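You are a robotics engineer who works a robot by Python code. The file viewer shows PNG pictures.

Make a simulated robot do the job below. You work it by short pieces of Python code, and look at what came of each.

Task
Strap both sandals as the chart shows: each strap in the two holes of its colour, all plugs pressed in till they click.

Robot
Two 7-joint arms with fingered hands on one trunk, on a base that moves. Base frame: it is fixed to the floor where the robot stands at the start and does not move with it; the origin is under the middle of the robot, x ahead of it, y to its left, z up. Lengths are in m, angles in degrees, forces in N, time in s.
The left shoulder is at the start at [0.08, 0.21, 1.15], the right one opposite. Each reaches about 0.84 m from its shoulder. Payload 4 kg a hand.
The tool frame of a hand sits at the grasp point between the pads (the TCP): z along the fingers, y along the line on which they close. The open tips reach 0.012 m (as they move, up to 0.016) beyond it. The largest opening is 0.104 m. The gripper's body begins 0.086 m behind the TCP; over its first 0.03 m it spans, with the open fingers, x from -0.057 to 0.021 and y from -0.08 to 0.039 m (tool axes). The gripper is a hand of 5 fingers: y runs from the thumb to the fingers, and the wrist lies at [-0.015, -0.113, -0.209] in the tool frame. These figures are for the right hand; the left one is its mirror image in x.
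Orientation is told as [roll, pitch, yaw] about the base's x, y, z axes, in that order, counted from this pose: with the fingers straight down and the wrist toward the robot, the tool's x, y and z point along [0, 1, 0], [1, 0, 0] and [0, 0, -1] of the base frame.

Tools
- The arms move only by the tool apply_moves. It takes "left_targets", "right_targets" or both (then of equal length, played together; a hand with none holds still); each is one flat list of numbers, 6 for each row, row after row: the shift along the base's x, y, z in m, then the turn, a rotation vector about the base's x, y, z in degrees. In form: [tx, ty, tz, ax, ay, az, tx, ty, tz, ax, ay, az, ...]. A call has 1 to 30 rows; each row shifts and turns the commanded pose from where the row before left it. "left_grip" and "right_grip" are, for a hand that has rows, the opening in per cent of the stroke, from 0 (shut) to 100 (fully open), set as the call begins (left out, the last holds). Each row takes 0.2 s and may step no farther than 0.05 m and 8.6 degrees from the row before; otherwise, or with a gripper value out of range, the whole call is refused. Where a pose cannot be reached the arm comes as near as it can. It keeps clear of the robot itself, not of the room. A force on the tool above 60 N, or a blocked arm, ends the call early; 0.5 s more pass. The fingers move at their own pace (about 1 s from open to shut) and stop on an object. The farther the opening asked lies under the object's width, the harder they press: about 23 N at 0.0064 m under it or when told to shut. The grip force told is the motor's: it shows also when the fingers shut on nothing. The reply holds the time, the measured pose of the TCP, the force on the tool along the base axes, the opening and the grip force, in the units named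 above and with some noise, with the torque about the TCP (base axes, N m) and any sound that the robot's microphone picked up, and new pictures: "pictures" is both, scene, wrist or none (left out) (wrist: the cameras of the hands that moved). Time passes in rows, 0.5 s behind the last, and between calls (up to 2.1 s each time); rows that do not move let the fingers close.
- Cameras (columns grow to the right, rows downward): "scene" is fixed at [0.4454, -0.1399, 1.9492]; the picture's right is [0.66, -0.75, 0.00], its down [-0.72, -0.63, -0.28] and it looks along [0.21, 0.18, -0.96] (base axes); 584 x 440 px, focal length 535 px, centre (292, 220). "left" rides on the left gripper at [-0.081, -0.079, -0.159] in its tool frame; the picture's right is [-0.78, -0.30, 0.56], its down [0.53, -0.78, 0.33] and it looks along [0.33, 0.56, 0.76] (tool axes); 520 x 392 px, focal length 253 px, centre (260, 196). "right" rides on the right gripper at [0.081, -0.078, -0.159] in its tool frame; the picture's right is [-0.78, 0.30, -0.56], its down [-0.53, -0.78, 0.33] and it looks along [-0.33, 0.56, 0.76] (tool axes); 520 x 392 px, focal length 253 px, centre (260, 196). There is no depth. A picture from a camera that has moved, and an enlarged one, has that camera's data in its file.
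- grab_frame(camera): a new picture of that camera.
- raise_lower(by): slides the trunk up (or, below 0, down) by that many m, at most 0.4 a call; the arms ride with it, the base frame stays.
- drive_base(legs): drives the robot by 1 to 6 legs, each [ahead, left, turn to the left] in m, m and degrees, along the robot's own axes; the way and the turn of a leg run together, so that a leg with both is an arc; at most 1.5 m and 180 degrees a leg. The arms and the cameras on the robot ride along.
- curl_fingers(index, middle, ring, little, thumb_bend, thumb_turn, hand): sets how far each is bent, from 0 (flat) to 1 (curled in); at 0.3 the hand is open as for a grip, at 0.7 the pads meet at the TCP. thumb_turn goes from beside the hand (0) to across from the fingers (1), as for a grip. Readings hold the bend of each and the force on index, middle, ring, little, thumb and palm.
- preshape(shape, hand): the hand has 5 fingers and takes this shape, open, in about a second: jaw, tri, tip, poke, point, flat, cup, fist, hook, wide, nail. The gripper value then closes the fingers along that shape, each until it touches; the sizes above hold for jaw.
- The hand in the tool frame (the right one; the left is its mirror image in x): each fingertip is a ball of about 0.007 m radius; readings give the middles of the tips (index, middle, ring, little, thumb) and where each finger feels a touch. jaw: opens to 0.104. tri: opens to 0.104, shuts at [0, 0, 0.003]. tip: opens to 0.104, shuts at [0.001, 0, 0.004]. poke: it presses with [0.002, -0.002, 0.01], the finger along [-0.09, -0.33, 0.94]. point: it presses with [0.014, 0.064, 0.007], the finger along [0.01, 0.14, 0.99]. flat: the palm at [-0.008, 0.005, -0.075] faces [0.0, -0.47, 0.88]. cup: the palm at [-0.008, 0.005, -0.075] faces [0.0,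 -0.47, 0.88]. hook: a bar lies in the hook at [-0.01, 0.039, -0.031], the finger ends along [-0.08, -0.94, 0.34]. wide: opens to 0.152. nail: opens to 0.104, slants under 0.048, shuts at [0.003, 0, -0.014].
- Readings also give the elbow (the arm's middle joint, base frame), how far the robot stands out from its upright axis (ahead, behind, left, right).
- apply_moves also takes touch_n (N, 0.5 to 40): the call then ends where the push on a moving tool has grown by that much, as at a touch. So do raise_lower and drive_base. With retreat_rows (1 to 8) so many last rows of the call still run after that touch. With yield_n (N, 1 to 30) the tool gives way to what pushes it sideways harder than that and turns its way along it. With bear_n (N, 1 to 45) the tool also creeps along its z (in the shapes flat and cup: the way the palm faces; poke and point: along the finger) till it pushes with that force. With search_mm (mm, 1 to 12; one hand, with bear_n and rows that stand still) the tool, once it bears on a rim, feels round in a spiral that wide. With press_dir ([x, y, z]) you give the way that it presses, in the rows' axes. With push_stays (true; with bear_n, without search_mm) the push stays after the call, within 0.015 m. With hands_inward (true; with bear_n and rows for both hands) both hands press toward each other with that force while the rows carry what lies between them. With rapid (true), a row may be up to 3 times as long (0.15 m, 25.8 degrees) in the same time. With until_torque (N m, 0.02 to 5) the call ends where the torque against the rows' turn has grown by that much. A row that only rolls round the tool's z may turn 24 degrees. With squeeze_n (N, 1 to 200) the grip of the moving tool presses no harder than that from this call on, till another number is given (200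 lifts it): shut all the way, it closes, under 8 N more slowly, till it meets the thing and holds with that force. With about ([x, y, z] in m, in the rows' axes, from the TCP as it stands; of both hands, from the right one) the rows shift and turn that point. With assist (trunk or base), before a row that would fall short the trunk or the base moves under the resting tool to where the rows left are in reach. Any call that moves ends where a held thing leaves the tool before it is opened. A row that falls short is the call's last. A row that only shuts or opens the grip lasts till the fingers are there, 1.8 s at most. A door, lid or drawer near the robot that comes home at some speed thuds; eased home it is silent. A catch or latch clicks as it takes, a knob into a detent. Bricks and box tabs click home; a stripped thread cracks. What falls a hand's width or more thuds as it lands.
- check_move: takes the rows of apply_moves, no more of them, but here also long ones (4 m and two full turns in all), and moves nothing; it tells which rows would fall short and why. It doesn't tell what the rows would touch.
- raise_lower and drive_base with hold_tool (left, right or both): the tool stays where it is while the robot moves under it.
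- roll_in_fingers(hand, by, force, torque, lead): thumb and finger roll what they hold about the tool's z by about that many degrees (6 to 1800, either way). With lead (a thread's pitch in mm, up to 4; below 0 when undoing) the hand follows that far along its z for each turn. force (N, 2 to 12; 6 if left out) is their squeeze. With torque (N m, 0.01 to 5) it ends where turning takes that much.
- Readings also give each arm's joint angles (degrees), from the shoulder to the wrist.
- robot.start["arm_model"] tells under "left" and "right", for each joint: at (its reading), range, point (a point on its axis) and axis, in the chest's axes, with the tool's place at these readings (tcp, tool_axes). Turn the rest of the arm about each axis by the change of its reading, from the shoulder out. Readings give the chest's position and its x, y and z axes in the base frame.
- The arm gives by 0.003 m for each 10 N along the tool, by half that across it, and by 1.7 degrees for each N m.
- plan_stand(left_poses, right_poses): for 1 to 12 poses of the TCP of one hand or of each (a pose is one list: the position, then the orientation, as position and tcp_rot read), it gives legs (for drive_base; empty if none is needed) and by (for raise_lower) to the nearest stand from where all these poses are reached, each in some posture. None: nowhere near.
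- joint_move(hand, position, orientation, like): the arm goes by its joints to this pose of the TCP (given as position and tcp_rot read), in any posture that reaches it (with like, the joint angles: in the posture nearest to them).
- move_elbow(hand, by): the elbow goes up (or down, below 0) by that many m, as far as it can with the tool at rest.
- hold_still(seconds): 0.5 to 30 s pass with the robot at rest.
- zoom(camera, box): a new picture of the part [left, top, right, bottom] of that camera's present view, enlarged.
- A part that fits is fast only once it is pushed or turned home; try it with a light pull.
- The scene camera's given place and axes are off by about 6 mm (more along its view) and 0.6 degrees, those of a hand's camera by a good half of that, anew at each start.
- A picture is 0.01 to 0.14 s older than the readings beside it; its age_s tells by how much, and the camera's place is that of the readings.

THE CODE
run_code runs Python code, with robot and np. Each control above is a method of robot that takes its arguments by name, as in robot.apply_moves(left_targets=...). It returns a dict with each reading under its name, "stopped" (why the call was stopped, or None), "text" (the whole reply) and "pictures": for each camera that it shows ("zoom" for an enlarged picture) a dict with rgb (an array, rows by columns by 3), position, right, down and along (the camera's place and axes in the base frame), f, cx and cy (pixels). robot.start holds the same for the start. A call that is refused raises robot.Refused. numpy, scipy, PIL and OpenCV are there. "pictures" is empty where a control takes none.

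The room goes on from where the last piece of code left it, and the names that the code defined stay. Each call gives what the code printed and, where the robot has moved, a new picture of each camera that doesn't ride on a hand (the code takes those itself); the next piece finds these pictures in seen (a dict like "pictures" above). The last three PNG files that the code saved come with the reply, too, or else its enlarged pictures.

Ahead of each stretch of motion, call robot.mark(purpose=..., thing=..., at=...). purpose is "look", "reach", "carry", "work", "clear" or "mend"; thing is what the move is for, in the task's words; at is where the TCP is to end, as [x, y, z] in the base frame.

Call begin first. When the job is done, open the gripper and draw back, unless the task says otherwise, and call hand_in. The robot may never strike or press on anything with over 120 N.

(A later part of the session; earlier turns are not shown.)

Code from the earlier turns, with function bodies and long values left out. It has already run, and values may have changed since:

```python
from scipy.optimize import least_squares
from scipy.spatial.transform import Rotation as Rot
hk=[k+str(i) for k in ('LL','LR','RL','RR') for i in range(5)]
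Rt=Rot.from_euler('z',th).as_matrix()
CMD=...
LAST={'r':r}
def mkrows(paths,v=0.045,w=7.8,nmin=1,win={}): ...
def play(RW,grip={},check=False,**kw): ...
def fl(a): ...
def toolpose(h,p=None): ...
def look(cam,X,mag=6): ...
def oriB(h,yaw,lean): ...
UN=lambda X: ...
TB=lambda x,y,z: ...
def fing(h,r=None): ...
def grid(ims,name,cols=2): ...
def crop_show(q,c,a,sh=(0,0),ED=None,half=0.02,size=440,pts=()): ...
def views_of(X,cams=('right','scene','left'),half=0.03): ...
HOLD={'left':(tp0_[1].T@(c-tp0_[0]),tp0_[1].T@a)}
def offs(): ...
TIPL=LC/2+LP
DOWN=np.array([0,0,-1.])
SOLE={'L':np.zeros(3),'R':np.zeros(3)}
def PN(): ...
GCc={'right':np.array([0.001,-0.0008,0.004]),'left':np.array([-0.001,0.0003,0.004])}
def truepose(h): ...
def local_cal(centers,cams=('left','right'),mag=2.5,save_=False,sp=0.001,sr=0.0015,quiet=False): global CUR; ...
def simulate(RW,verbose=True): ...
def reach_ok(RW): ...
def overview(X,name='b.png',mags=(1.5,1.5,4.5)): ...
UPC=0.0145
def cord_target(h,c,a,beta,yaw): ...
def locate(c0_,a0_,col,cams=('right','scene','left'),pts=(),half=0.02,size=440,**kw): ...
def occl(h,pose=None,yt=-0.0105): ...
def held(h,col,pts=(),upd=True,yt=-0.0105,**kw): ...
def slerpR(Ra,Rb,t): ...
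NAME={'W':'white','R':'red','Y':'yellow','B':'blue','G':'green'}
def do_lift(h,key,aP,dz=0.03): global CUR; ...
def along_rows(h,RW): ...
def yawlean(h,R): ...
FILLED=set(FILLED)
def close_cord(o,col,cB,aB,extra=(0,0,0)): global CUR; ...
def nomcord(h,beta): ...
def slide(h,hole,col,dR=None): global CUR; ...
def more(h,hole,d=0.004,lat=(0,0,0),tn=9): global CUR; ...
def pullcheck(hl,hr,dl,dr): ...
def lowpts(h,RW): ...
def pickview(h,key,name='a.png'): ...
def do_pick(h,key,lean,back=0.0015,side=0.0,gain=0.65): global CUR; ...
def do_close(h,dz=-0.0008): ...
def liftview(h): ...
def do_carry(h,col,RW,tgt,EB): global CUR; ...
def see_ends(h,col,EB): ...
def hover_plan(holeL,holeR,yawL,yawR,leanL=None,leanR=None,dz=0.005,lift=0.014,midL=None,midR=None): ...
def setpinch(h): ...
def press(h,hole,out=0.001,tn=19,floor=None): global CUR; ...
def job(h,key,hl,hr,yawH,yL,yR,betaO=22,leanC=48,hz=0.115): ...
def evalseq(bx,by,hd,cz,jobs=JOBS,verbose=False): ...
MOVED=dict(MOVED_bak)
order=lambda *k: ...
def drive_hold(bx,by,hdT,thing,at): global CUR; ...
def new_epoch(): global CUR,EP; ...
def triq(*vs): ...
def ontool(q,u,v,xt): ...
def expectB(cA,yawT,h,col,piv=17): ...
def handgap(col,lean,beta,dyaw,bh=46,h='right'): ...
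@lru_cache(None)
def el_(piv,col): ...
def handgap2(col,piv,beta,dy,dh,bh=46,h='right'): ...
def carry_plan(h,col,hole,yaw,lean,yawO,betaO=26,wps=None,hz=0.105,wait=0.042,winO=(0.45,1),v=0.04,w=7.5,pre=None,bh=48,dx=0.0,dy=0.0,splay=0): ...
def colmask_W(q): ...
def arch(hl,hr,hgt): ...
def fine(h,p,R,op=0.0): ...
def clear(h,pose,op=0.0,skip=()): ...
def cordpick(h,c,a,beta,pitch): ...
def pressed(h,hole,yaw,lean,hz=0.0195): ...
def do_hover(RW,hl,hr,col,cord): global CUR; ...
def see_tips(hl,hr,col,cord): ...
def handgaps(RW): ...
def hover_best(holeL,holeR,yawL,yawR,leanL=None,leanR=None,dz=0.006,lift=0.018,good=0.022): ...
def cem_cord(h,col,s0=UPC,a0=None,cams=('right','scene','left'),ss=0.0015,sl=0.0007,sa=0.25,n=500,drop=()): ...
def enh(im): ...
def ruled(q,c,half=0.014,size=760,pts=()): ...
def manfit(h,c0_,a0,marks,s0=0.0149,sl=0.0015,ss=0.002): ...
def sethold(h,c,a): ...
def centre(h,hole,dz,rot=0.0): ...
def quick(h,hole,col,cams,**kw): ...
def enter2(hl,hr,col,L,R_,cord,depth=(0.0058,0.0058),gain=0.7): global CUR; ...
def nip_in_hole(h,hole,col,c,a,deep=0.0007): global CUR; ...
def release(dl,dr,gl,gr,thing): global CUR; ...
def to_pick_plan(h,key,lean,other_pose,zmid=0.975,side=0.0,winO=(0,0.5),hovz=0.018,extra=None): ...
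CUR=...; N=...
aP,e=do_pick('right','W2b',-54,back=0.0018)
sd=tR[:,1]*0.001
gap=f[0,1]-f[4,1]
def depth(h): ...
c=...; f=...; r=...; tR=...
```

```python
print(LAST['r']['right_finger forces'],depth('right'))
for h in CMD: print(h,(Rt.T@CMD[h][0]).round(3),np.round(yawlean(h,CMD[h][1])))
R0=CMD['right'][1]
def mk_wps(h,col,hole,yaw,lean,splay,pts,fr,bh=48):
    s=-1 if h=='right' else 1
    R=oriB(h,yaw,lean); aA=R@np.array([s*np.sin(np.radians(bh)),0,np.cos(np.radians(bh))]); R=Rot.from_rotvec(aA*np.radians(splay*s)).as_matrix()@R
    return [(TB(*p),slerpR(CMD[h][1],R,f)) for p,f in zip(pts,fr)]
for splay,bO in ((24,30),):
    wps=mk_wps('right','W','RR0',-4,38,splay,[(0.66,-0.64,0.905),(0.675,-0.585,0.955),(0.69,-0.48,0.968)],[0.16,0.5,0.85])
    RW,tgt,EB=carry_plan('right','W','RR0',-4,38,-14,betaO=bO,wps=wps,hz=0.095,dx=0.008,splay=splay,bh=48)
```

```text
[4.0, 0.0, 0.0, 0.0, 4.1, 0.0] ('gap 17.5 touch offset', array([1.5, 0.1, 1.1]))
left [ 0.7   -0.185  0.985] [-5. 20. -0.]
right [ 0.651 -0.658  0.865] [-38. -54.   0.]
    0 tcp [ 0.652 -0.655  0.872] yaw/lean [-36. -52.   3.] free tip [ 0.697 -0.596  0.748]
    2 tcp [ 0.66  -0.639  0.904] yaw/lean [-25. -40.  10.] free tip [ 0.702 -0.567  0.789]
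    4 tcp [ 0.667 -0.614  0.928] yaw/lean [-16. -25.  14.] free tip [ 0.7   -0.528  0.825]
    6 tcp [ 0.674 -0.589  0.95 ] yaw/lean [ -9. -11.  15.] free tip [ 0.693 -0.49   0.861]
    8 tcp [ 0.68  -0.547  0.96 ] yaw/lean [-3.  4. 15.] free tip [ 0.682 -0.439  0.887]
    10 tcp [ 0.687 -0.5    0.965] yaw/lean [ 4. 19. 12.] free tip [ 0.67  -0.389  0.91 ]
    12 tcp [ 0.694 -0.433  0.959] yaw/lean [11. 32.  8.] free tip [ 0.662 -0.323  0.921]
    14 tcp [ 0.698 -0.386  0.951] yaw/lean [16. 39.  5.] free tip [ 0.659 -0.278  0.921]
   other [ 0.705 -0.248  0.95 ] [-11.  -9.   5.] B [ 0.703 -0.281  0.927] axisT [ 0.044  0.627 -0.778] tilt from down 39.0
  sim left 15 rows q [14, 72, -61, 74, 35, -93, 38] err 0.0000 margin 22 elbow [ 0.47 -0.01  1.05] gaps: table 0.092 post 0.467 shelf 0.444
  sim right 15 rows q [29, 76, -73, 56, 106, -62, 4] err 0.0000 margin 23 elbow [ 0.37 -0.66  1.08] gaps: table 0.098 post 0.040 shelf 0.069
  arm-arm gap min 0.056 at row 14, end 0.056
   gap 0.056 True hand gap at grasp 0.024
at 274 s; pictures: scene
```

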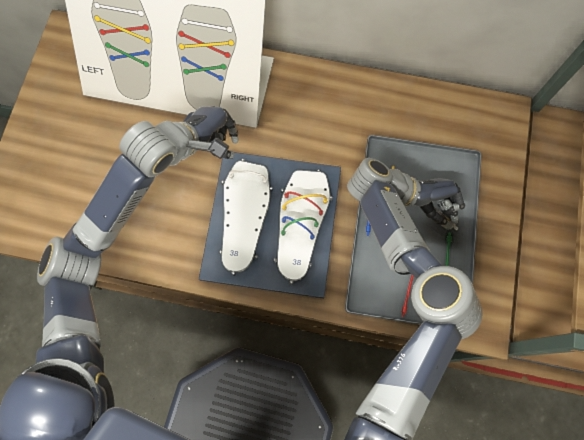

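```python
HC=[PN()['RL0'],PN()['RR0'],PN()['LR1'],PN()['LR3']]
wps=mk_wps('right','W','RR0',-4,38,24,[(0.662,-0.64,0.905),(0.685,-0.59,0.962),(0.705,-0.49,0.982)],[0.16,0.5,0.85])
RW,tgt,EB=carry_plan('right','W','RR0',-4,38,-14,betaO=30,wps=wps,hz=0.098,dx=0.010,splay=24,bh=48)
g=simulate(RW,False)
if g>0.03 and reach_ok(RW):
    cA,aA,cB,aB=do_carry('right','W',RW,tgt,EB); print(depth('right'))
```

```text
0 tcp [ 0.653 -0.655  0.871] yaw/lean [-36. -52.   2.] free tip [ 0.697 -0.597  0.748]
    2 tcp [ 0.662 -0.64   0.903] yaw/lean [-25. -40.   9.] free tip [ 0.704 -0.569  0.787]
    4 tcp [ 0.672 -0.619  0.929] yaw/lean [-17. -27.  13.] free tip [ 0.706 -0.535  0.824]
    6 tcp [ 0.682 -0.597  0.953] yaw/lean [-10. -13.  15.] free tip [ 0.704 -0.5    0.862]
    8 tcp [ 0.69  -0.563  0.967] yaw/lean [-4.  1. 15.] free tip [ 0.696 -0.457  0.891]
    10 tcp [ 0.699 -0.521  0.976] yaw/lean [ 2. 15. 13.] free tip [ 0.687 -0.41   0.916]
    12 tcp [ 0.704 -0.469  0.976] yaw/lean [ 9. 28. 10.] free tip [ 0.676 -0.358  0.932]
    14 tcp [ 0.701 -0.399  0.957] yaw/lean [15. 37.  6.] free tip [ 0.663 -0.291  0.925]
    15 tcp [ 0.7   -0.386  0.954] yaw/lean [16. 39.  5.] free tip [ 0.661 -0.278  0.924]
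   other [ 0.707 -0.248  0.953] [-11.  -9.   5.] B [ 0.705 -0.281  0.93 ] axisT [ 0.044  0.627 -0.778] tilt from down 39.0
  sim left 16 rows q [14, 72, -61, 73, 35, -93, 38] err 0.0000 margin 22 elbow [ 0.47 -0.01  1.05] gaps: table 0.092 post 0.468 shelf 0.444
  sim right 16 rows q [28, 76, -73, 55, 106, -62, 4] err 0.0000 margin 23 elbow [ 0.37 -0.66  1.08] gaps: table 0.097 post 0.046 shelf 0.075
  arm-arm gap min 0.056 at row 15, end 0.056
   gap 0.056 True hand gap at grasp 0.024
t 278.6 stopped: None {}
  right T [ 0.7003 -0.384   0.9532] err mm [ 0.1  1.9 -0.5] deg 0.5 F [ 0.2 -0.1 -0.2] w 0.0004 gf 2.8 elbow [ 0.37 -0.66  1.07] q [29, 76, -73, 56, 105, -62, 5]
  left T [ 0.7074 -0.2494  0.9543] err mm [-0.1 -1.2  1. ] deg 0.5 F [-0.4 -0.2 -0.6] w 0.015 gf 0.0 elbow [ 0.47 -0.01  1.05] q [14, 72, -60, 74, 34, -94, 38]
  | left joints allow a turn about the tool's z of: [100.0, -90.0] | right joints allow a turn about the tool's z of: [100.0, -50.0] | stops so far: 1
   idx [1.1 8.4 5. ] thumb [ -0.2 -10.7   2.6] forces [3.8, 0.1, 0.0, 0.0, 3.8, 0.0] [('right_touch', [[0.0016, 0.0045, 0.0059], None, None, None, [0.0021, -0.0044, 0.0049]])]
   corr left 6 holes [-0.1  0.8  0.1] rms 0.37 | right 9 holes [-0.9 -0.9  0.3] rms 0.34
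 plug [ 0.6993 -0.3779  0.9486] axisT [-0.093 -0.05  -0.994] tilt from down 6.1 score 23
   in tool [2.  0.3 7.9] [-0.644 -0.037  0.764] beta 40
   coarse [ 0.6656 -0.2864  0.958 ]
 plug [ 0.6655 -0.2853  0.9586] axisT [ 0.146  0.354 -0.924] tilt from down 22.5 score -31
('gap 19.1 touch offset', array([1.4, 1.2, 1.6]))
at 279 s; pictures: scene, a.png, b.png
```

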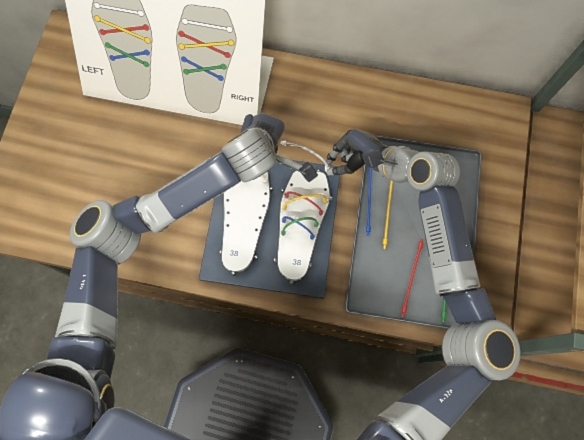

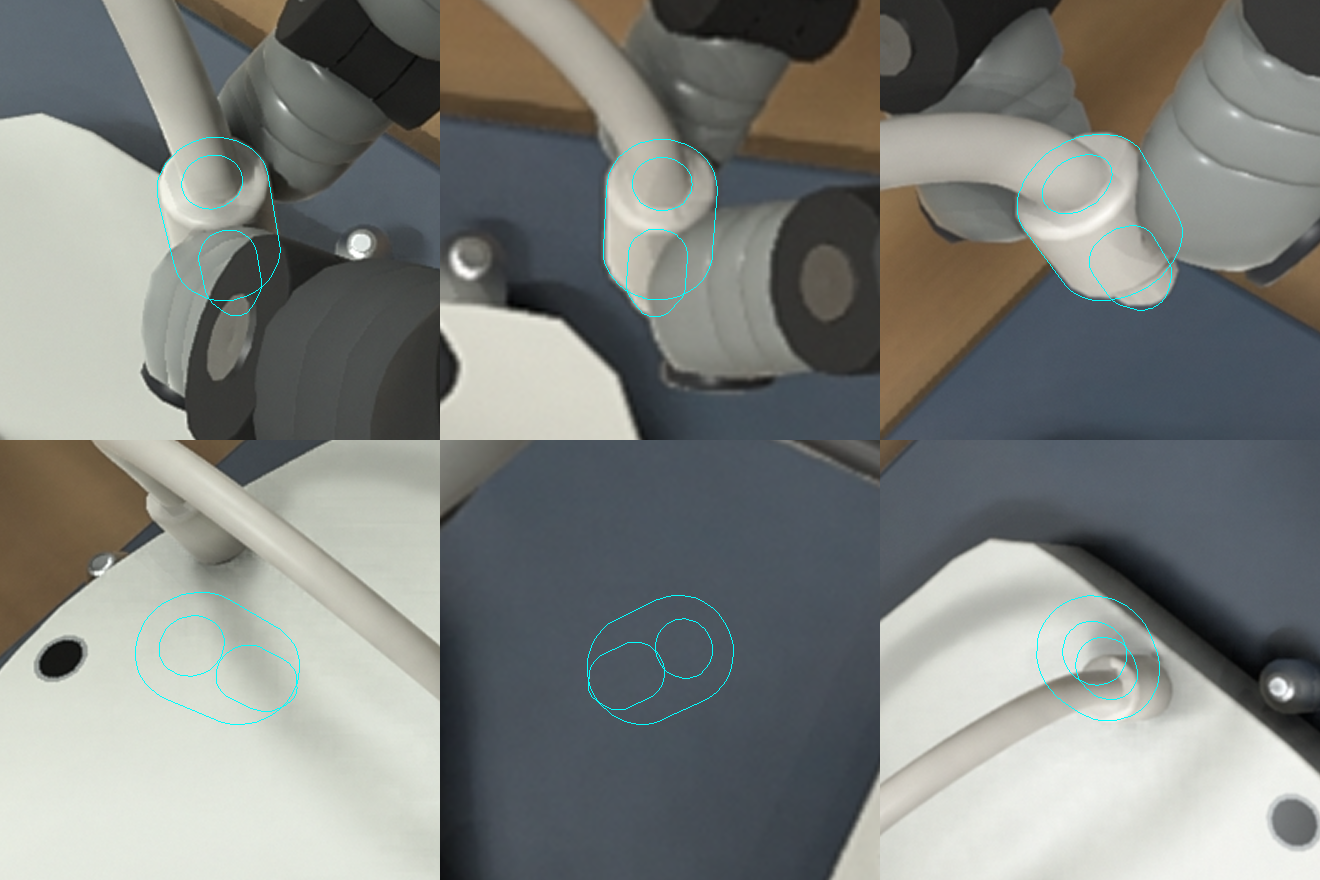

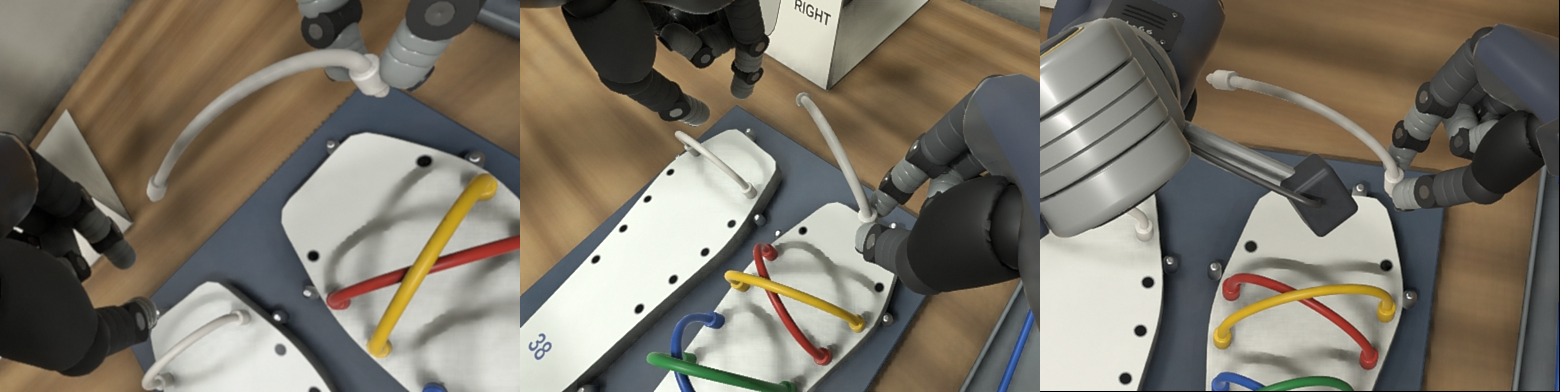

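```python
X=(cA+cB)/2
qs=[look(c,X,m) for c,m in zip(('left','right','scene'),(1.5,1.5,4.5))]
cB0=triq((qs[0],(156,187)),(qs[1],(802-520,100)),(qs[2],((1222-1040)/0.89,78/0.89)))
print((Rt.T@cB0).round(4))
d=cB0-cA; d[2]=0; d/=np.linalg.norm(d); a0=np.sin(np.radians(45))*d+np.cos(np.radians(45))*DOWN
cB,aB,ims=locate(cB0,a0,'W',sa=0.2)
V=views_of(cB0); grid(ims+[ruled(q,cB0,half=0.02,size=440)[0] for q in V],'a.png',3)
```

```text
resid px [-0.9  1.9  1.4 -1.   1.2  0.6]
[ 0.7474 -0.2824  0.9373]
 plug [ 0.7462 -0.2843  0.9384] axisT [ 0.315  0.628 -0.712] tilt from down 44.6 score 36
at 279 s; pictures: a.png
```

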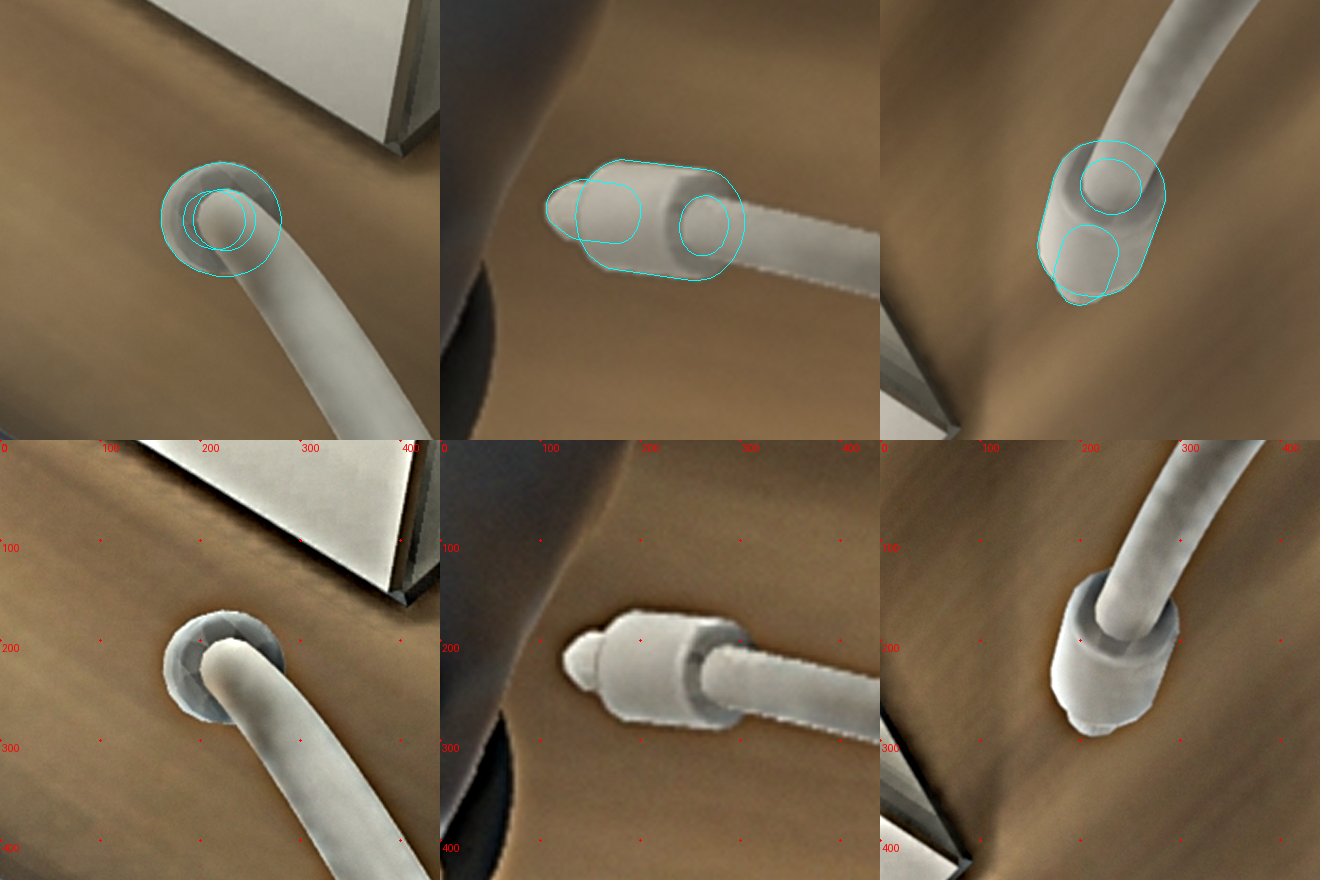

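```python
def straddle2(o,col,cA,cB,aB,beta=26,yaw=None,dist=0.027,go_=True,v=0.022):
    global CUR
    dirn=cB-cA; dirn[2]=0; dirn/=np.linalg.norm(dirn); dT=Rt.T@dirn
    if yaw is None: yaw=np.degrees(np.arctan2(-dT[0],dT[1])) if o=='left' else np.degrees(np.arctan2(dT[0],-dT[1]))
    gp=cord_target(o,cB,aB,beta,yaw); CMD[o]=list(truepose(o))
    RW=mkrows({o:[(gp[0]+dirn*dist+(0,0,0.004),gp[1]),gp]},v=v,w=5.5)
    g=simulate(RW); print('   yaw',round(yaw),'yaw/lean',np.round(yawlean(o,gp[1])))
    # clearance of the open fingers from the plug on the way
    pl=[(cB+aB*t,0.005) for t in (-0.005,0,0.005)]+[(cB+aB*t,0.0028) for t in (0.009,0.014,-0.01,-0.015,-0.02)]
    print('   plug gaps',[round(1000*min(np.linalg.norm(X-c_)-r_-r2 for X,r_,k in fine(o,*p_,6) for c_,r2 in pl),1) for p_ in along_rows(o,RW)])
    if go_ and g>0.012 and reach_ok(RW):
        robot.mark(purpose='reach',thing='free end of the '+NAME[col]+' strap',at=fl(gp[0])); play(RW,{o:16}); CUR={}
        local_cal(HC); c,a,ims=locate(cB,aB,col,occ=occl(o,None,-0.015)); tp,tR=truepose(o); pin=tp+tR@GCc[o]
        e=c-UPC*a-pin; print('   cord - pinch T',(Rt.T@e*1000).round(1),'tool',(tR.T@e*1000).round(1))
        V=views_of(c-UPC*a); ims+= [crop_show(q,c-UPC*a,None,pts=[pin,c-UPC*a]) for q in V]
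        grid(ims,'a.png',3); return c,a,e
    print('NOT MOVED',g)
straddle2('left','W',cA,cB,aB,beta=30,go_=False)
```

```text
sim left 7 rows q [9, 74, -63, 67, 34, -80, 23] err 0.0000 margin 23 elbow [ 0.48 -0.03  1.06] gaps: table 0.126 post 0.442 shelf 0.419
  arm-arm gap min 0.043 at row 6, end 0.043
   yaw -27 yaw/lean [-27. -15.  -0.]
   plug gaps [np.float64(25.0), np.float64(18.2), np.float64(11.2), np.float64(10.3), np.float64(9.3), np.float64(3.5), np.float64(3.9)]
NOT MOVED 0.04264055694193428
at 279 s; pictures: none, as the robot has not moved
```

```python
c,a,e=straddle2('left','W',cA,cB,aB,beta=30); print(depth('right'),LAST['r']['right_finger forces'])
```

```text
sim left 7 rows q [9, 74, -63, 67, 34, -80, 23] err 0.0000 margin 23 elbow [ 0.48 -0.03  1.06] gaps: table 0.126 post 0.442 shelf 0.419
  arm-arm gap min 0.043 at row 6, end 0.043
   yaw -27 yaw/lean [-27. -15.  -0.]
   plug gaps [np.float64(25.0), np.float64(18.2), np.float64(11.2), np.float64(10.3), np.float64(9.3), np.float64(3.5), np.float64(3.9)]
t 281.0 stopped: None {}
  left T [ 0.7399 -0.2943  0.9528] err mm [-1.4 -1.  -0.1] deg 0.3 F [ 0.3 -1.4  0.4] w 0.015 gf 0.0 elbow [ 0.48 -0.03  1.06] q [10, 74, -63, 68, 35, -80, 23]
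  | left joints allow a turn about the tool's z of: [80.0, -90.0] | stops so far: 1
   corr left 1 holes [-0.9 -0.2  0.5] rms 0.42 | right 8 holes [-0.8 -1.   0.2] rms 0.34
 plug [ 0.7473 -0.2856  0.9371] axisT [ 0.338  0.614 -0.713] tilt from down 44.5 score 0
   cord - pinch T [ 1.1 -1.2 -2. ] tool [-1.   1.5  1.8]
('gap 19.1 touch offset', array([1.6, 1.6, 2.2])) [3.8, 0.0, 0.0, 0.0, 3.8, 0.0]
at 281 s; pictures: scene, a.png
```

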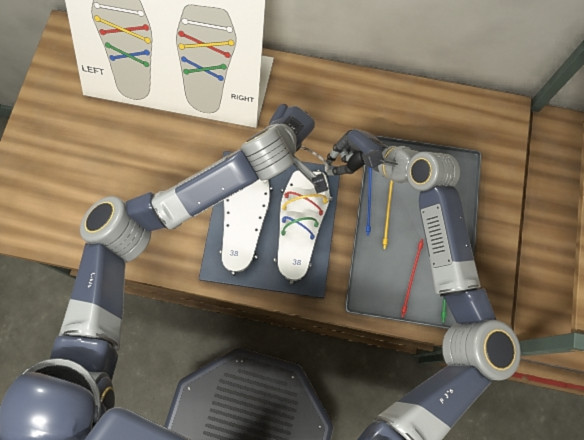

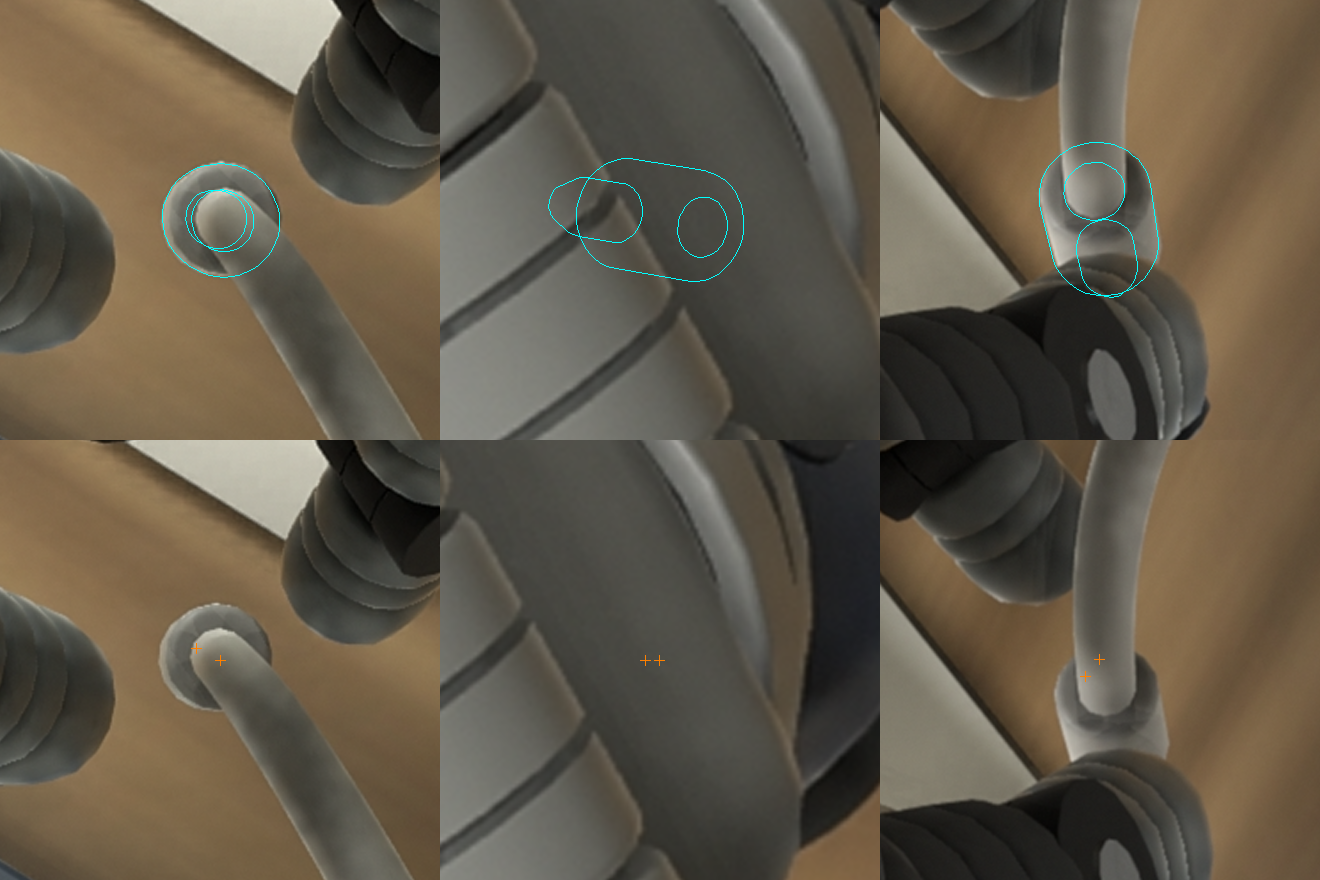

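```python
c2,a2,ims=close_cord('left','W',c,a); grid(ims,'a.png',3); setpinch('left'); print(depth('left'),depth('right'))
```

```text
t 281.4 stopped: None {}
  left T [ 0.7429 -0.296   0.9505] err mm [ 0.4 -1.5 -0.3] deg 0.3 F [-0.4 -0.7  0. ] w 0.015 gf 0.1 elbow [ 0.48 -0.03  1.06] q [9, 74, -63, 67, 35, -80, 23]
  | left joints allow a turn about the tool's z of: [80.0, -90.0] | stops so far: 1
t 282.9 stopped: None {}
  left T [ 0.7428 -0.296   0.9506] err mm [ 0.3 -1.6 -0.2] deg 0.3 F [ 0.4 -0.1  0. ] w 0.0 gf 5.3 elbow [ 0.48 -0.03  1.06] q [9, 74, -63, 67, 35, -80, 23]
  | left joints allow a turn about the tool's z of: [80.0, -90.0] | stops so far: 1
   idx [-0.5  7.2  4.5] thumb [ 0.2 -9.8  4.7] forces [0.0, 0.1, 0.0, 0.0, 0.0, 0.1] []
 plug [ 0.7438 -0.2857  0.9357] axisT [ 0.353  0.556 -0.752] tilt from down 41.2 score -8
   in tool [ 4.3 -2.6 17.8] [0.446 0.064 0.893] beta 27
   pinch y left -0.1
Traceback (most recent call last):
  File "code213", line 1, in <module>
    c2,a2,ims=close_cord('left','W',c,a); grid(ims,'a.png',3); setpinch('left'); print(depth('left'),depth('right'))
                                                                                       ~~~~~^^^^^^^^
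  File "code202", line 5, in depth
    f=np.array(LAST['r'][h+'_fingertips']); t=LAST['r'][h+'_touch']; m=(f[0]+f[4])/2; s=1 if h=='right' else -1
                                              ~~~~~~~~~^^^^^^^^^^^^
KeyError: 'left_touch'
at 283 s; pictures: scene, a.png
```

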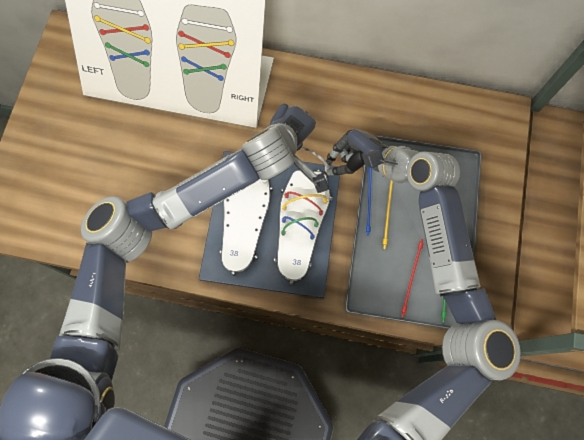

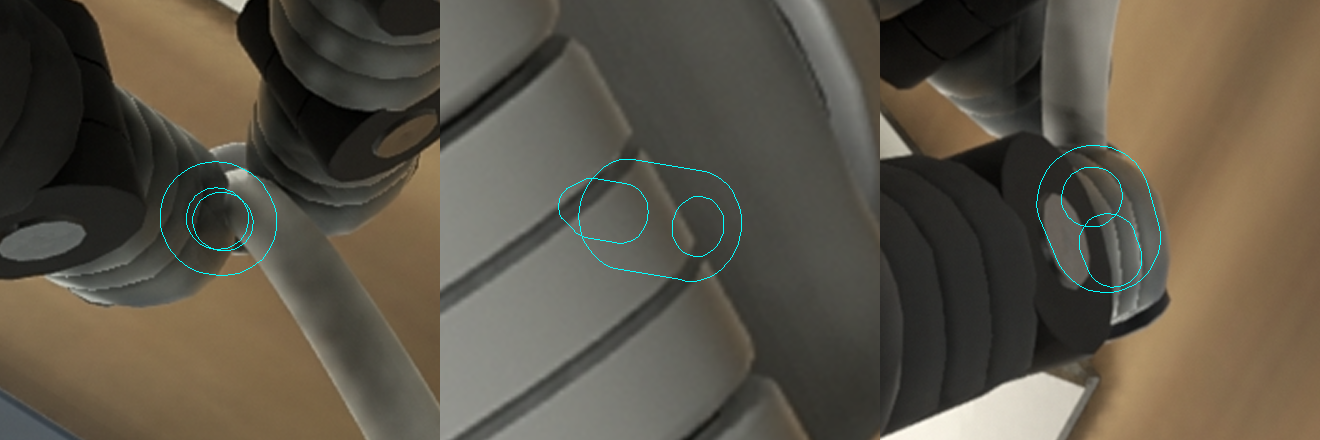

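```python
r=robot.grab_frame(camera='left'); print([k for k in r]); print(r['text'][:1500])
print(LAST['r']['text'])
tp,tR=truepose('left'); pin=tp+tR@GCc['left']
V=views_of(pin,('right','left')); grid([enh(crop_show(q,pin,None,half=0.025,size=640,pts=[pin])) for q in V],'a.png',2)
```

```text
['stopped', 'text', 'taken', 'pictures']
taken
t: 282.9
left_position: [0.7823, 0.1653, 0.9506]
left_tcp_rot: [14.5, -0.1, 6.8]
left_contact_force: [0.4, 0.1, 0.0]
left_mean force: [0.06, 0.2, -0.24]
left_ft_torque: [0.01, 0.01, -0.01]
left_gripper_width: 0.0
left_gripper_force: 5.3
left_shape: tip
left_bend: [0.66, 0.95, 0.97, 0.99, 0.7, 1.0]
left_finger forces: [0.0, 0.1, 0.0, 0.0, 0.0, 0.1]
left_fingertips: [[-0.0005, 0.0072, 0.0045], [0.0089, -0.0045, -0.0508], [0.0256, -0.007, -0.0583], [0.0346, -0.0086, -0.0645], [0.0002, -0.0098, 0.0047]]
left_joint angles: [9.3, 73.8, -62.8, 67.4, 34.6, -80.1, 23.3]
left_elbow: [0.4167, 0.2416, 1.0624]
right_position: [0.7958, 0.0685, 0.9533]
right_tcp_rot: [39.1, 3.9, 53.0]
right_contact_force: [0.1, -0.7, -0.4]
right_mean force: [-0.02, -0.04, -0.17]
right_ft_torque: [-0.02, 0.01, 0.0]
right_gripper_width: 0.0004
right_gripper_force: 3.3
right_shape: tip
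right_bend: [0.66, 0.97, 0.99, 1.0, 0.69, 1.0]
right_finger forces: [3.8, 0.0, 0.0, 0.1, 3.8, 0.1]
right_fingertips: [[0.0011, 0.0084, 0.005], [-0.0078, -0.0041, -0.0528], [-0.0247, -0.0061, -0.0611], [-0.037, -0.0071, -0.0665], [-0.0002, -0.0107, 0.0026]]
right_touch: [[0.0019, 0.005, 0.006], -, -, -, [0.002, -0.004, 0.0048]]
right_joint angles: [28.6, 76.0, -72.8, 56.2, 105.0, -61.8, 5.2]
right_elbow: [0.6678, -0.343, 1.0779]
left joints allow a turn about the tool's z of: [80.0, -90.0]
trunk travel left (down, up): [-0.529, 0.311]
robot x, y, heading: [0.2168, -0.1638, 26.9]
stands out: [0.694, 0.27, 0.349, 0.439]
chest position: [0.2232, -0.1628, 1.1544]
chest axes: [[0.8937, 0.4487, -0.0036], [-0.4487, 0.8937, 0.0005], [0.0034, 0.0012, 1.0]]
stops so far: 1
at 283 s; pictures: a.png
```

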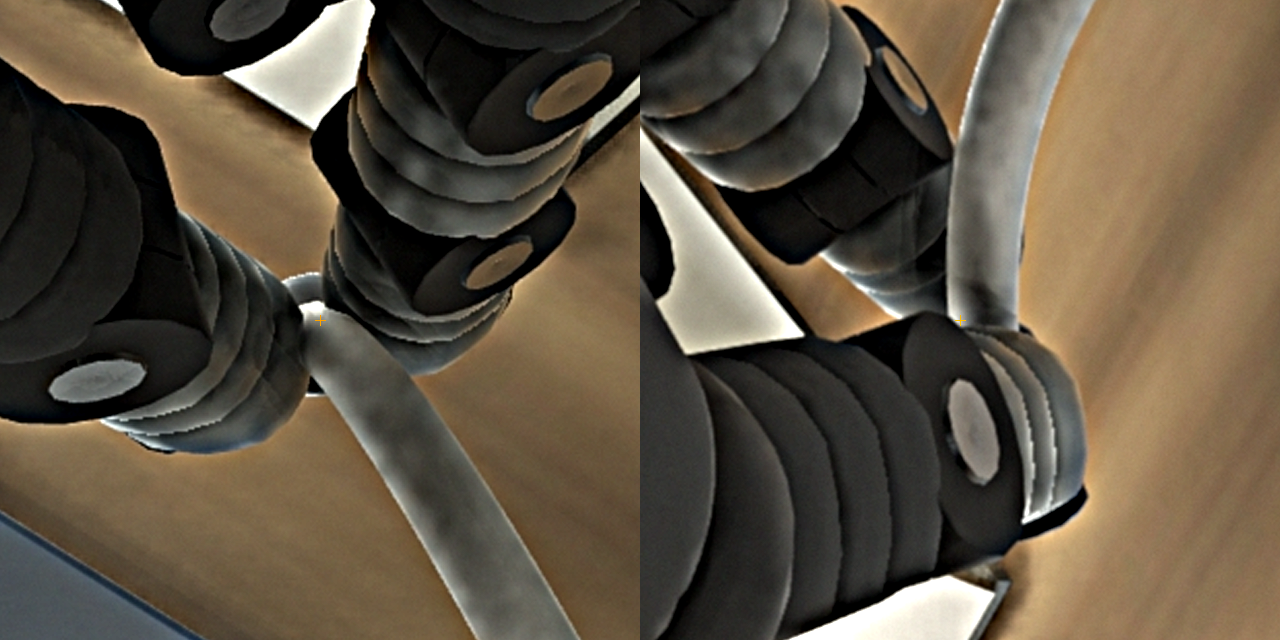

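```python
def depth(h):
    f=np.array(LAST['r'][h+'_fingertips']); t=LAST['r'].get(h+'_touch'); m=(f[0]+f[4])/2
    if t is None or t[0] is None or t[4] is None: return 'gap %.1f, no touch'%(1000*(f[0,1]-f[4,1]))
    e=(np.array(t[0])+np.array(t[4]))/2-m; return 'gap %.1f touch offset'%(1000*(f[0,1]-f[4,1])),(e*1000).round(1)
nomcord('left',30); HOLD['left']=(HOLD['left'][0]+0.0012*np.array([-np.cos(np.radians(30)),0,np.sin(np.radians(30))]),HOLD['left'][1])
print(HOLD)
cA,aA,ims=held('right','W',yt=-0.0105,upd=False); grid(ims,'a.png',3)
RW,g,ok=hover_best('RL0','RR0',-16,12,None,None); print(g,ok)
```

```text
{'left': (array([ 5.21076952e-03, -1.00000000e-04,  1.71573684e-02]), array([0.5      , 0.       , 0.8660254])), 'right': (array([0.00204923, 0.00028327, 0.00785934]), array([-0.64370425, -0.03717277,  0.764371  ]))}
 plug [ 0.6993 -0.3783  0.9484] axisT [-0.099 -0.073 -0.992] tilt from down 7.0 score 15
   in tool [1.7 0.2 8. ] [-0.658 -0.05   0.751] beta 41
   timing (0.5, 0.5, 0, 0) gap 0.043 L [-16.  30.   0.] R [14. 40. -3.]
   left plug tips [[0.749, -0.277, 0.923], [0.735, -0.283, 0.911], [0.72, -0.29, 0.899], [0.705, -0.297, 0.888], [0.69, -0.305, 0.878], [0.688, -0.306, 0.858]] arch gap (np.float64(10.6), 'RR', 'thumb')
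   right plug tips [[0.697, -0.379, 0.93], [0.695, -0.38, 0.915], [0.692, -0.38, 0.9], [0.689, -0.381, 0.884], [0.688, -0.381, 0.868], [0.688, -0.381, 0.858]] arch gap (np.float64(9.2), 'RY', 'thumb')
  sim left 11 rows q [23, 49, -51, 79, 48, -65, 31] err 0.0000 margin 36 elbow [0.4  0.02 0.95] gaps: table 0.047 post 0.445 shelf 0.422
  sim right 11 rows q [37, 63, -78, 66, 97, -46, 6] err 0.0000 margin 49 elbow [ 0.33 -0.67  1.02] gaps: table 0.107 post 0.055 shelf 0.075
  arm-arm gap min 0.043 at row 0, end 0.047
0.0433162113644491 True
at 283 s; pictures: scene, a.png
```

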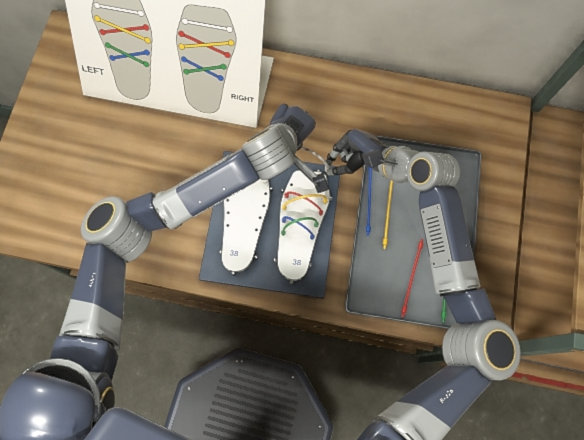

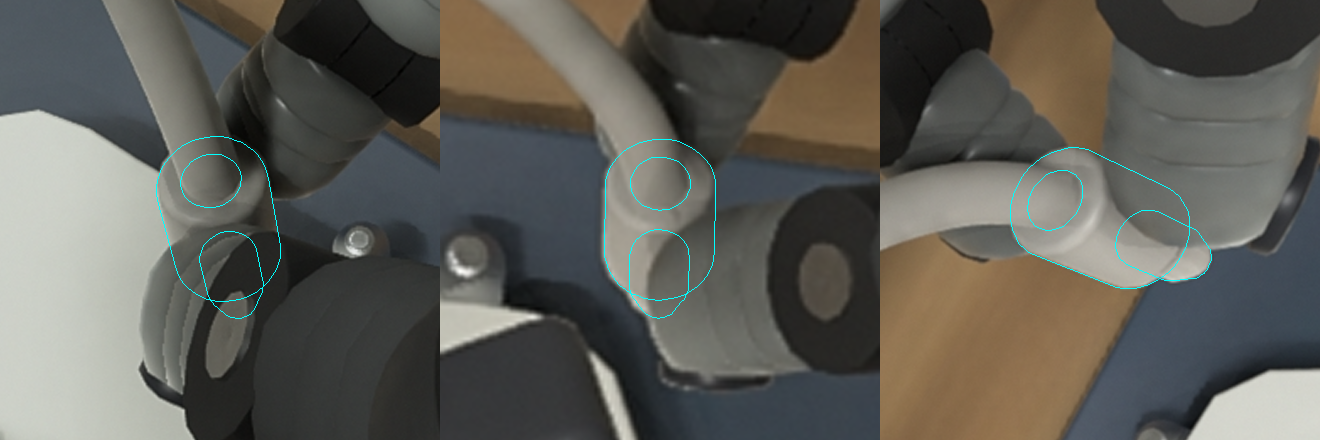

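```python
TL,TR=do_hover(RW,'RL0','RR0','W','left'); print(depth('right'))
```

```text
t 285.6 stopped: None {}
  left T [ 0.6881 -0.3035  0.8904] err mm [-1.2 -1.2 -1.7] deg 0.3 F [ 0.  -0.7 -0.4] w 0.0 gf 5.9 elbow [0.4  0.02 0.94] q [24, 48, -50, 80, 48, -66, 31]
  right T [ 0.6884 -0.3891  0.8785] err mm [-0.6 -1.  -0.8] deg 0.4 F [-0.4  0.6  0. ] w 0.0004 gf 2.7 elbow [ 0.32 -0.67  1.01] q [37, 64, -78, 67, 96, -46, 7]
  | left joints allow a turn about the tool's z of: [100.0, -120.0] | right joints allow a turn about the tool's z of: [120.0, -60.0] | stops so far: 1
   idx [-0.5  7.2  4.5] thumb [ 0.2 -9.8  4.7] forces [0.1, 0.0, 0.1, 0.0, 0.0, 0.0] []
   idx [1.1 8.4 5. ] thumb [ -0.2 -10.7   2.6] forces [3.9, 0.0, 0.1, 0.1, 3.8, 0.0] [('right_touch', [[0.0018, 0.0034, 0.0056], None, None, None, [0.0017, -0.0047, 0.0047]])]
   soles {'L': [-0.3, -1.5, np.float64(-0.84), 7], 'R': [-2.1, 1.8, np.float64(-0.14), 1]}
   corr left 2 holes [-0.4  0.  -0.2] rms 0.17 | right 7 holes [0.8 0.  1.6] rms 0.46
 plug [ 0.687  -0.3061  0.8711] axisT [ 0.014  0.007 -1.   ] tilt from down 0.9 score 18
   in tool [ 5.8 -0.8 18.5] [0.51  0.015 0.86 ] beta 31
   tip - hole RL0 [ 0.5 -2.2  2.4]
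 plug [ 0.6878 -0.3815  0.8725] axisT [ 0.018 -0.044 -0.999] tilt from down 2.7 score 16
   in tool [1.4 0.8 8.6] [-0.677 -0.025  0.736] beta 43
   tip - hole RR0 [ 1.4 -3.1  3.9]
('gap 19.1 touch offset', array([1.3, 0.5, 1.4]))
at 286 s; pictures: scene, a.png, b.png
```

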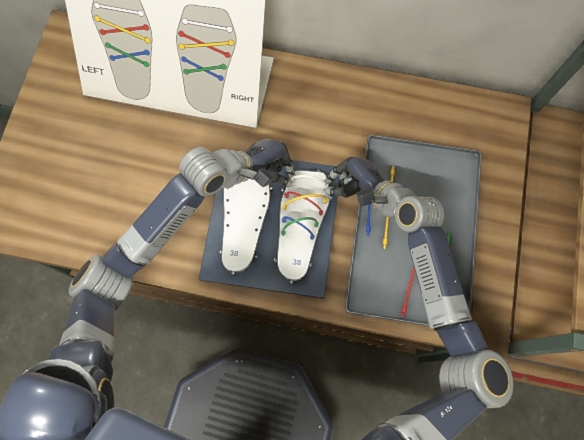

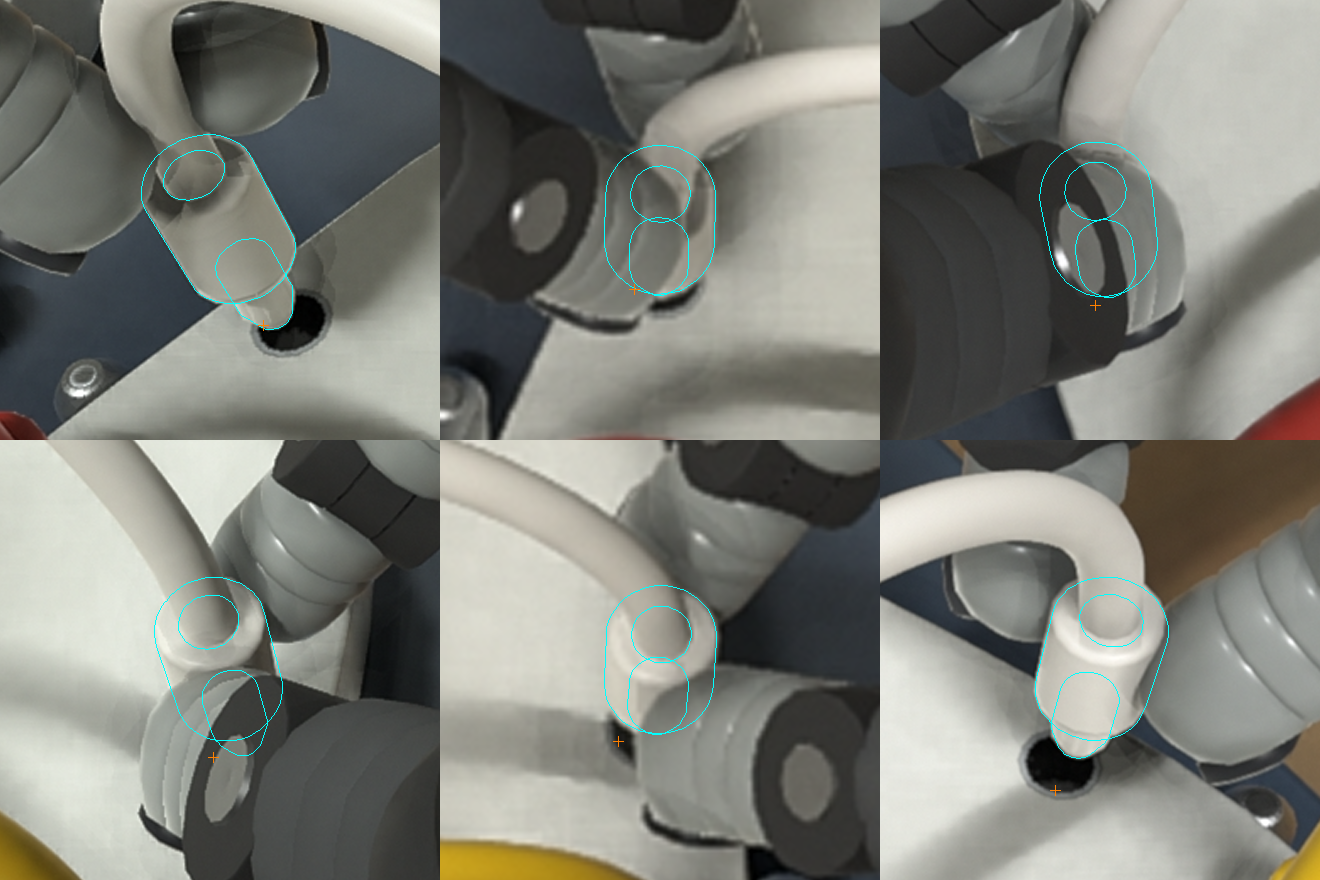

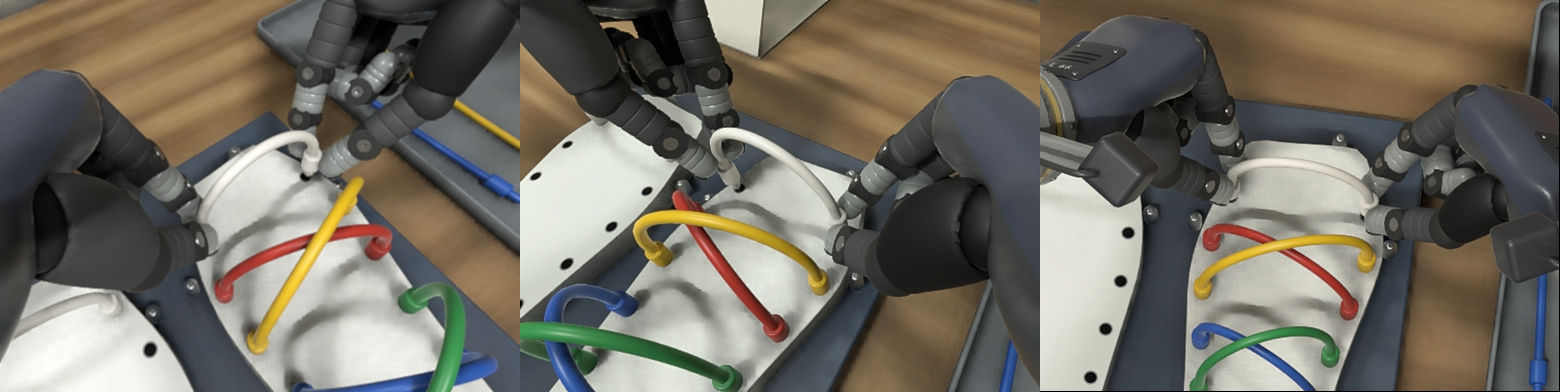

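```python
old={'RL0':(0.6881,-0.3062),'RL1':(0.6601,-0.2994),'RL2':(0.632,-0.2986),'RL3':(0.604,-0.3019),'RL4':(0.5759,-0.305),'RR0':(0.688,-0.3815),'RR1':(0.66,-0.3846),'RR2':(0.6319,-0.3787),'RR3':(0.6039,-0.3722),'RR4':(0.5758,-0.3674)}
def f_(e):
    SOLE['R']=e; N=PN(); return np.concatenate([((Rt.T@N[k])[:2]-v)*1e4 for k,v in old.items()])
s=least_squares(f_,np.zeros(3),x_scale=1e-3,diff_step=None); SOLE['R']=s.x; print(s.x,np.abs(s.fun).max())
FILLED.update(('RL0','RR0')); HC=[PN()['LR1'],PN()['LR3'],PN()['LL2']]
local_cal(HC)
nomcord('left',30)
ims=[];QQ={}
for h,hole in (('left','RL0'),('right','RR0')):
    c,a,V,im=quick(h,hole,'W',('left','right','scene')); QQ[h]=(c,a,V)
    ims+=[crop_show(q,c,a,pts=[PN()[hole]],size=480,half=0.018) for q in V]
grid(ims,'a.png',3)
```

```text
[-0.00039196 -0.00077742 -0.00381876] 0.483359050945098
   corr left 2 holes [-0.4  0.1 -0.1] rms 0.17 | right 7 holes [ 0.9 -0.   1.6] rms 0.45
   left predicted tip [-0.2  1.2  3.9] fit tip [-0.8  0.2  2.3] axisT [ 0.012  0.005 -1.   ] tilt from down 0.8 18
   right predicted tip [ 0.1 -0.8  4. ] fit tip [ 0.1 -0.8  3.9] axisT [ 0.016 -0.046 -0.999] tilt from down 2.8 15
at 286 s; pictures: a.png
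```

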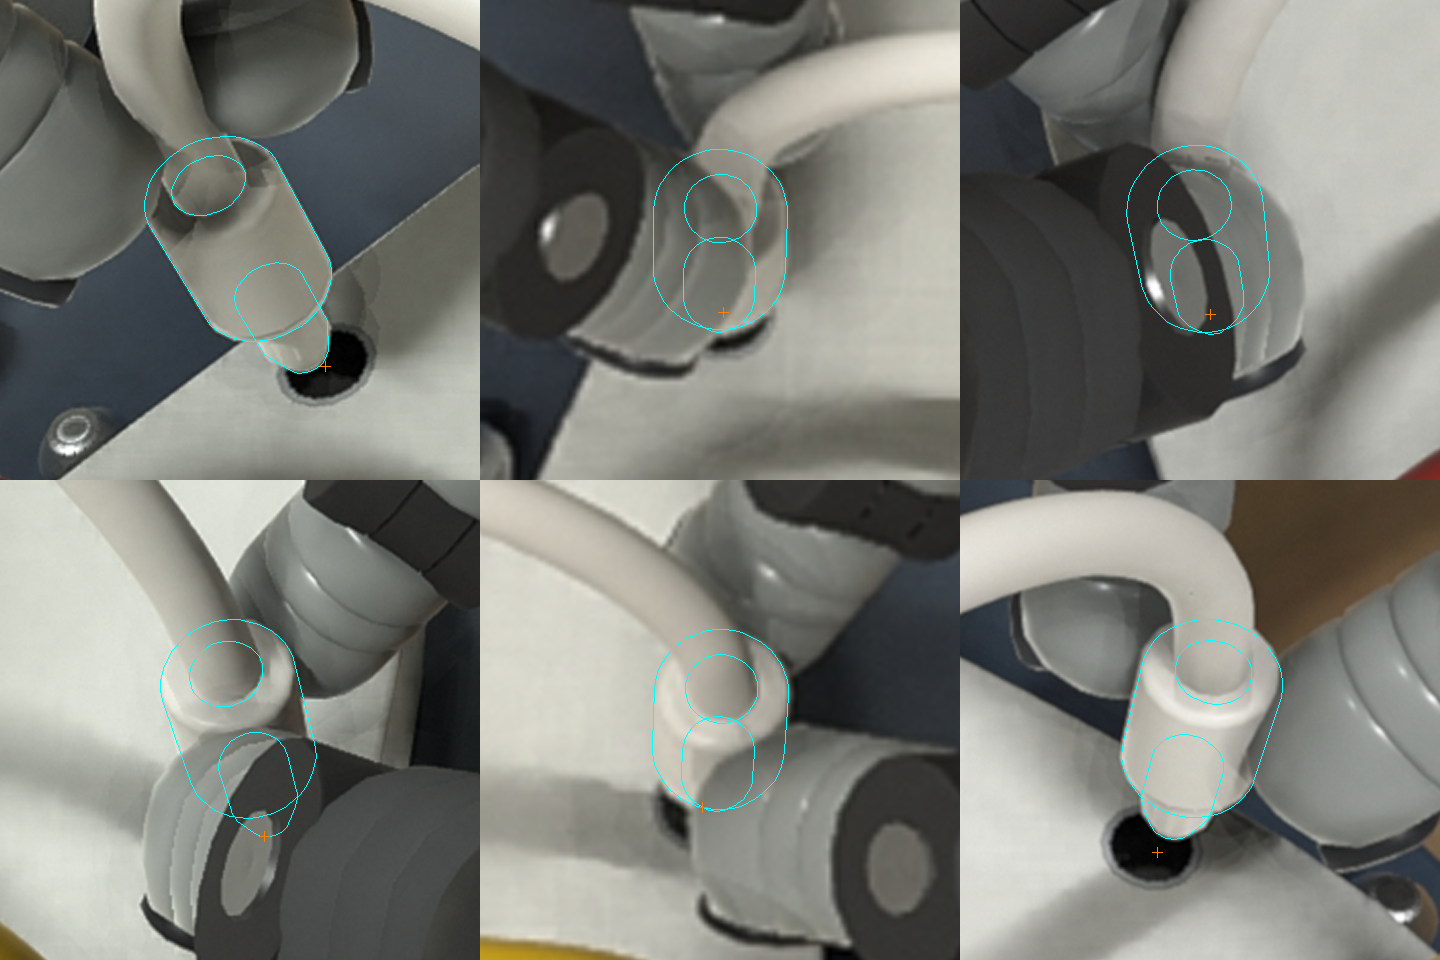

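```python
T_={}
for h,hole in (('left','RL0'),('right','RR0')):
    c,a,V=QQ[h]; sethold(h,c,a); T_[h]=(a,c+TIPL*a-PN()[hole])
enter2('RL0','RR0','W',T_['left'],T_['right'],'left')
```

```text
(hl, hr, col, L, R_, cord, depth=(0.0058, 0.0058), gain=0.7)
t 287.4 stopped: None {}
  left T [ 0.6901 -0.303   0.8838] err mm [-0.1 -0.6 -0.2] deg 0.3 F [ 0.2 -0.7  2.6] w 0.0 gf 6.1 elbow [0.4  0.02 0.94] q [24, 48, -50, 79, 47, -64, 31]
  right T [ 0.6879 -0.3887  0.8677] err mm [-1.1 -0.7 -1.9] deg 0.5 F [ 0.5 -0.8  0.9] w 0.0009 gf 3.2 elbow [ 0.32 -0.68  1.01] q [37, 63, -79, 66, 97, -45, 6]
  | left joints allow a turn about the tool's z of: [100.0, -120.0] | right joints allow a turn about the tool's z of: [120.0, -60.0] | stops so far: 1
   corr left 2 holes [-0.9 -0.3  0.1] rms 0.31 | right 7 holes [0.4 0.6 0.6] rms 0.30
   idx [-1.   6.1  4.6] thumb [ 0.2 -9.8  4.7] forces [0.1, 0.0, 0.1, 0.0, 0.1, 0.1] []
   idx [2.2 4.9 3.4] thumb [ 0.3 -5.5  2.1] forces [0.0, 0.0, 0.1, 0.1, 0.1, 0.0] []
   left pinch-hole [ 1.   0.5 28.4] rigid tip [ 0.4 -0.5 -3.9]
   right pinch-hole [-1.5 -4.  13.8] rigid tip [-0.3 -1.3 -5.7]
at 287 s; pictures: scene, a.png
```

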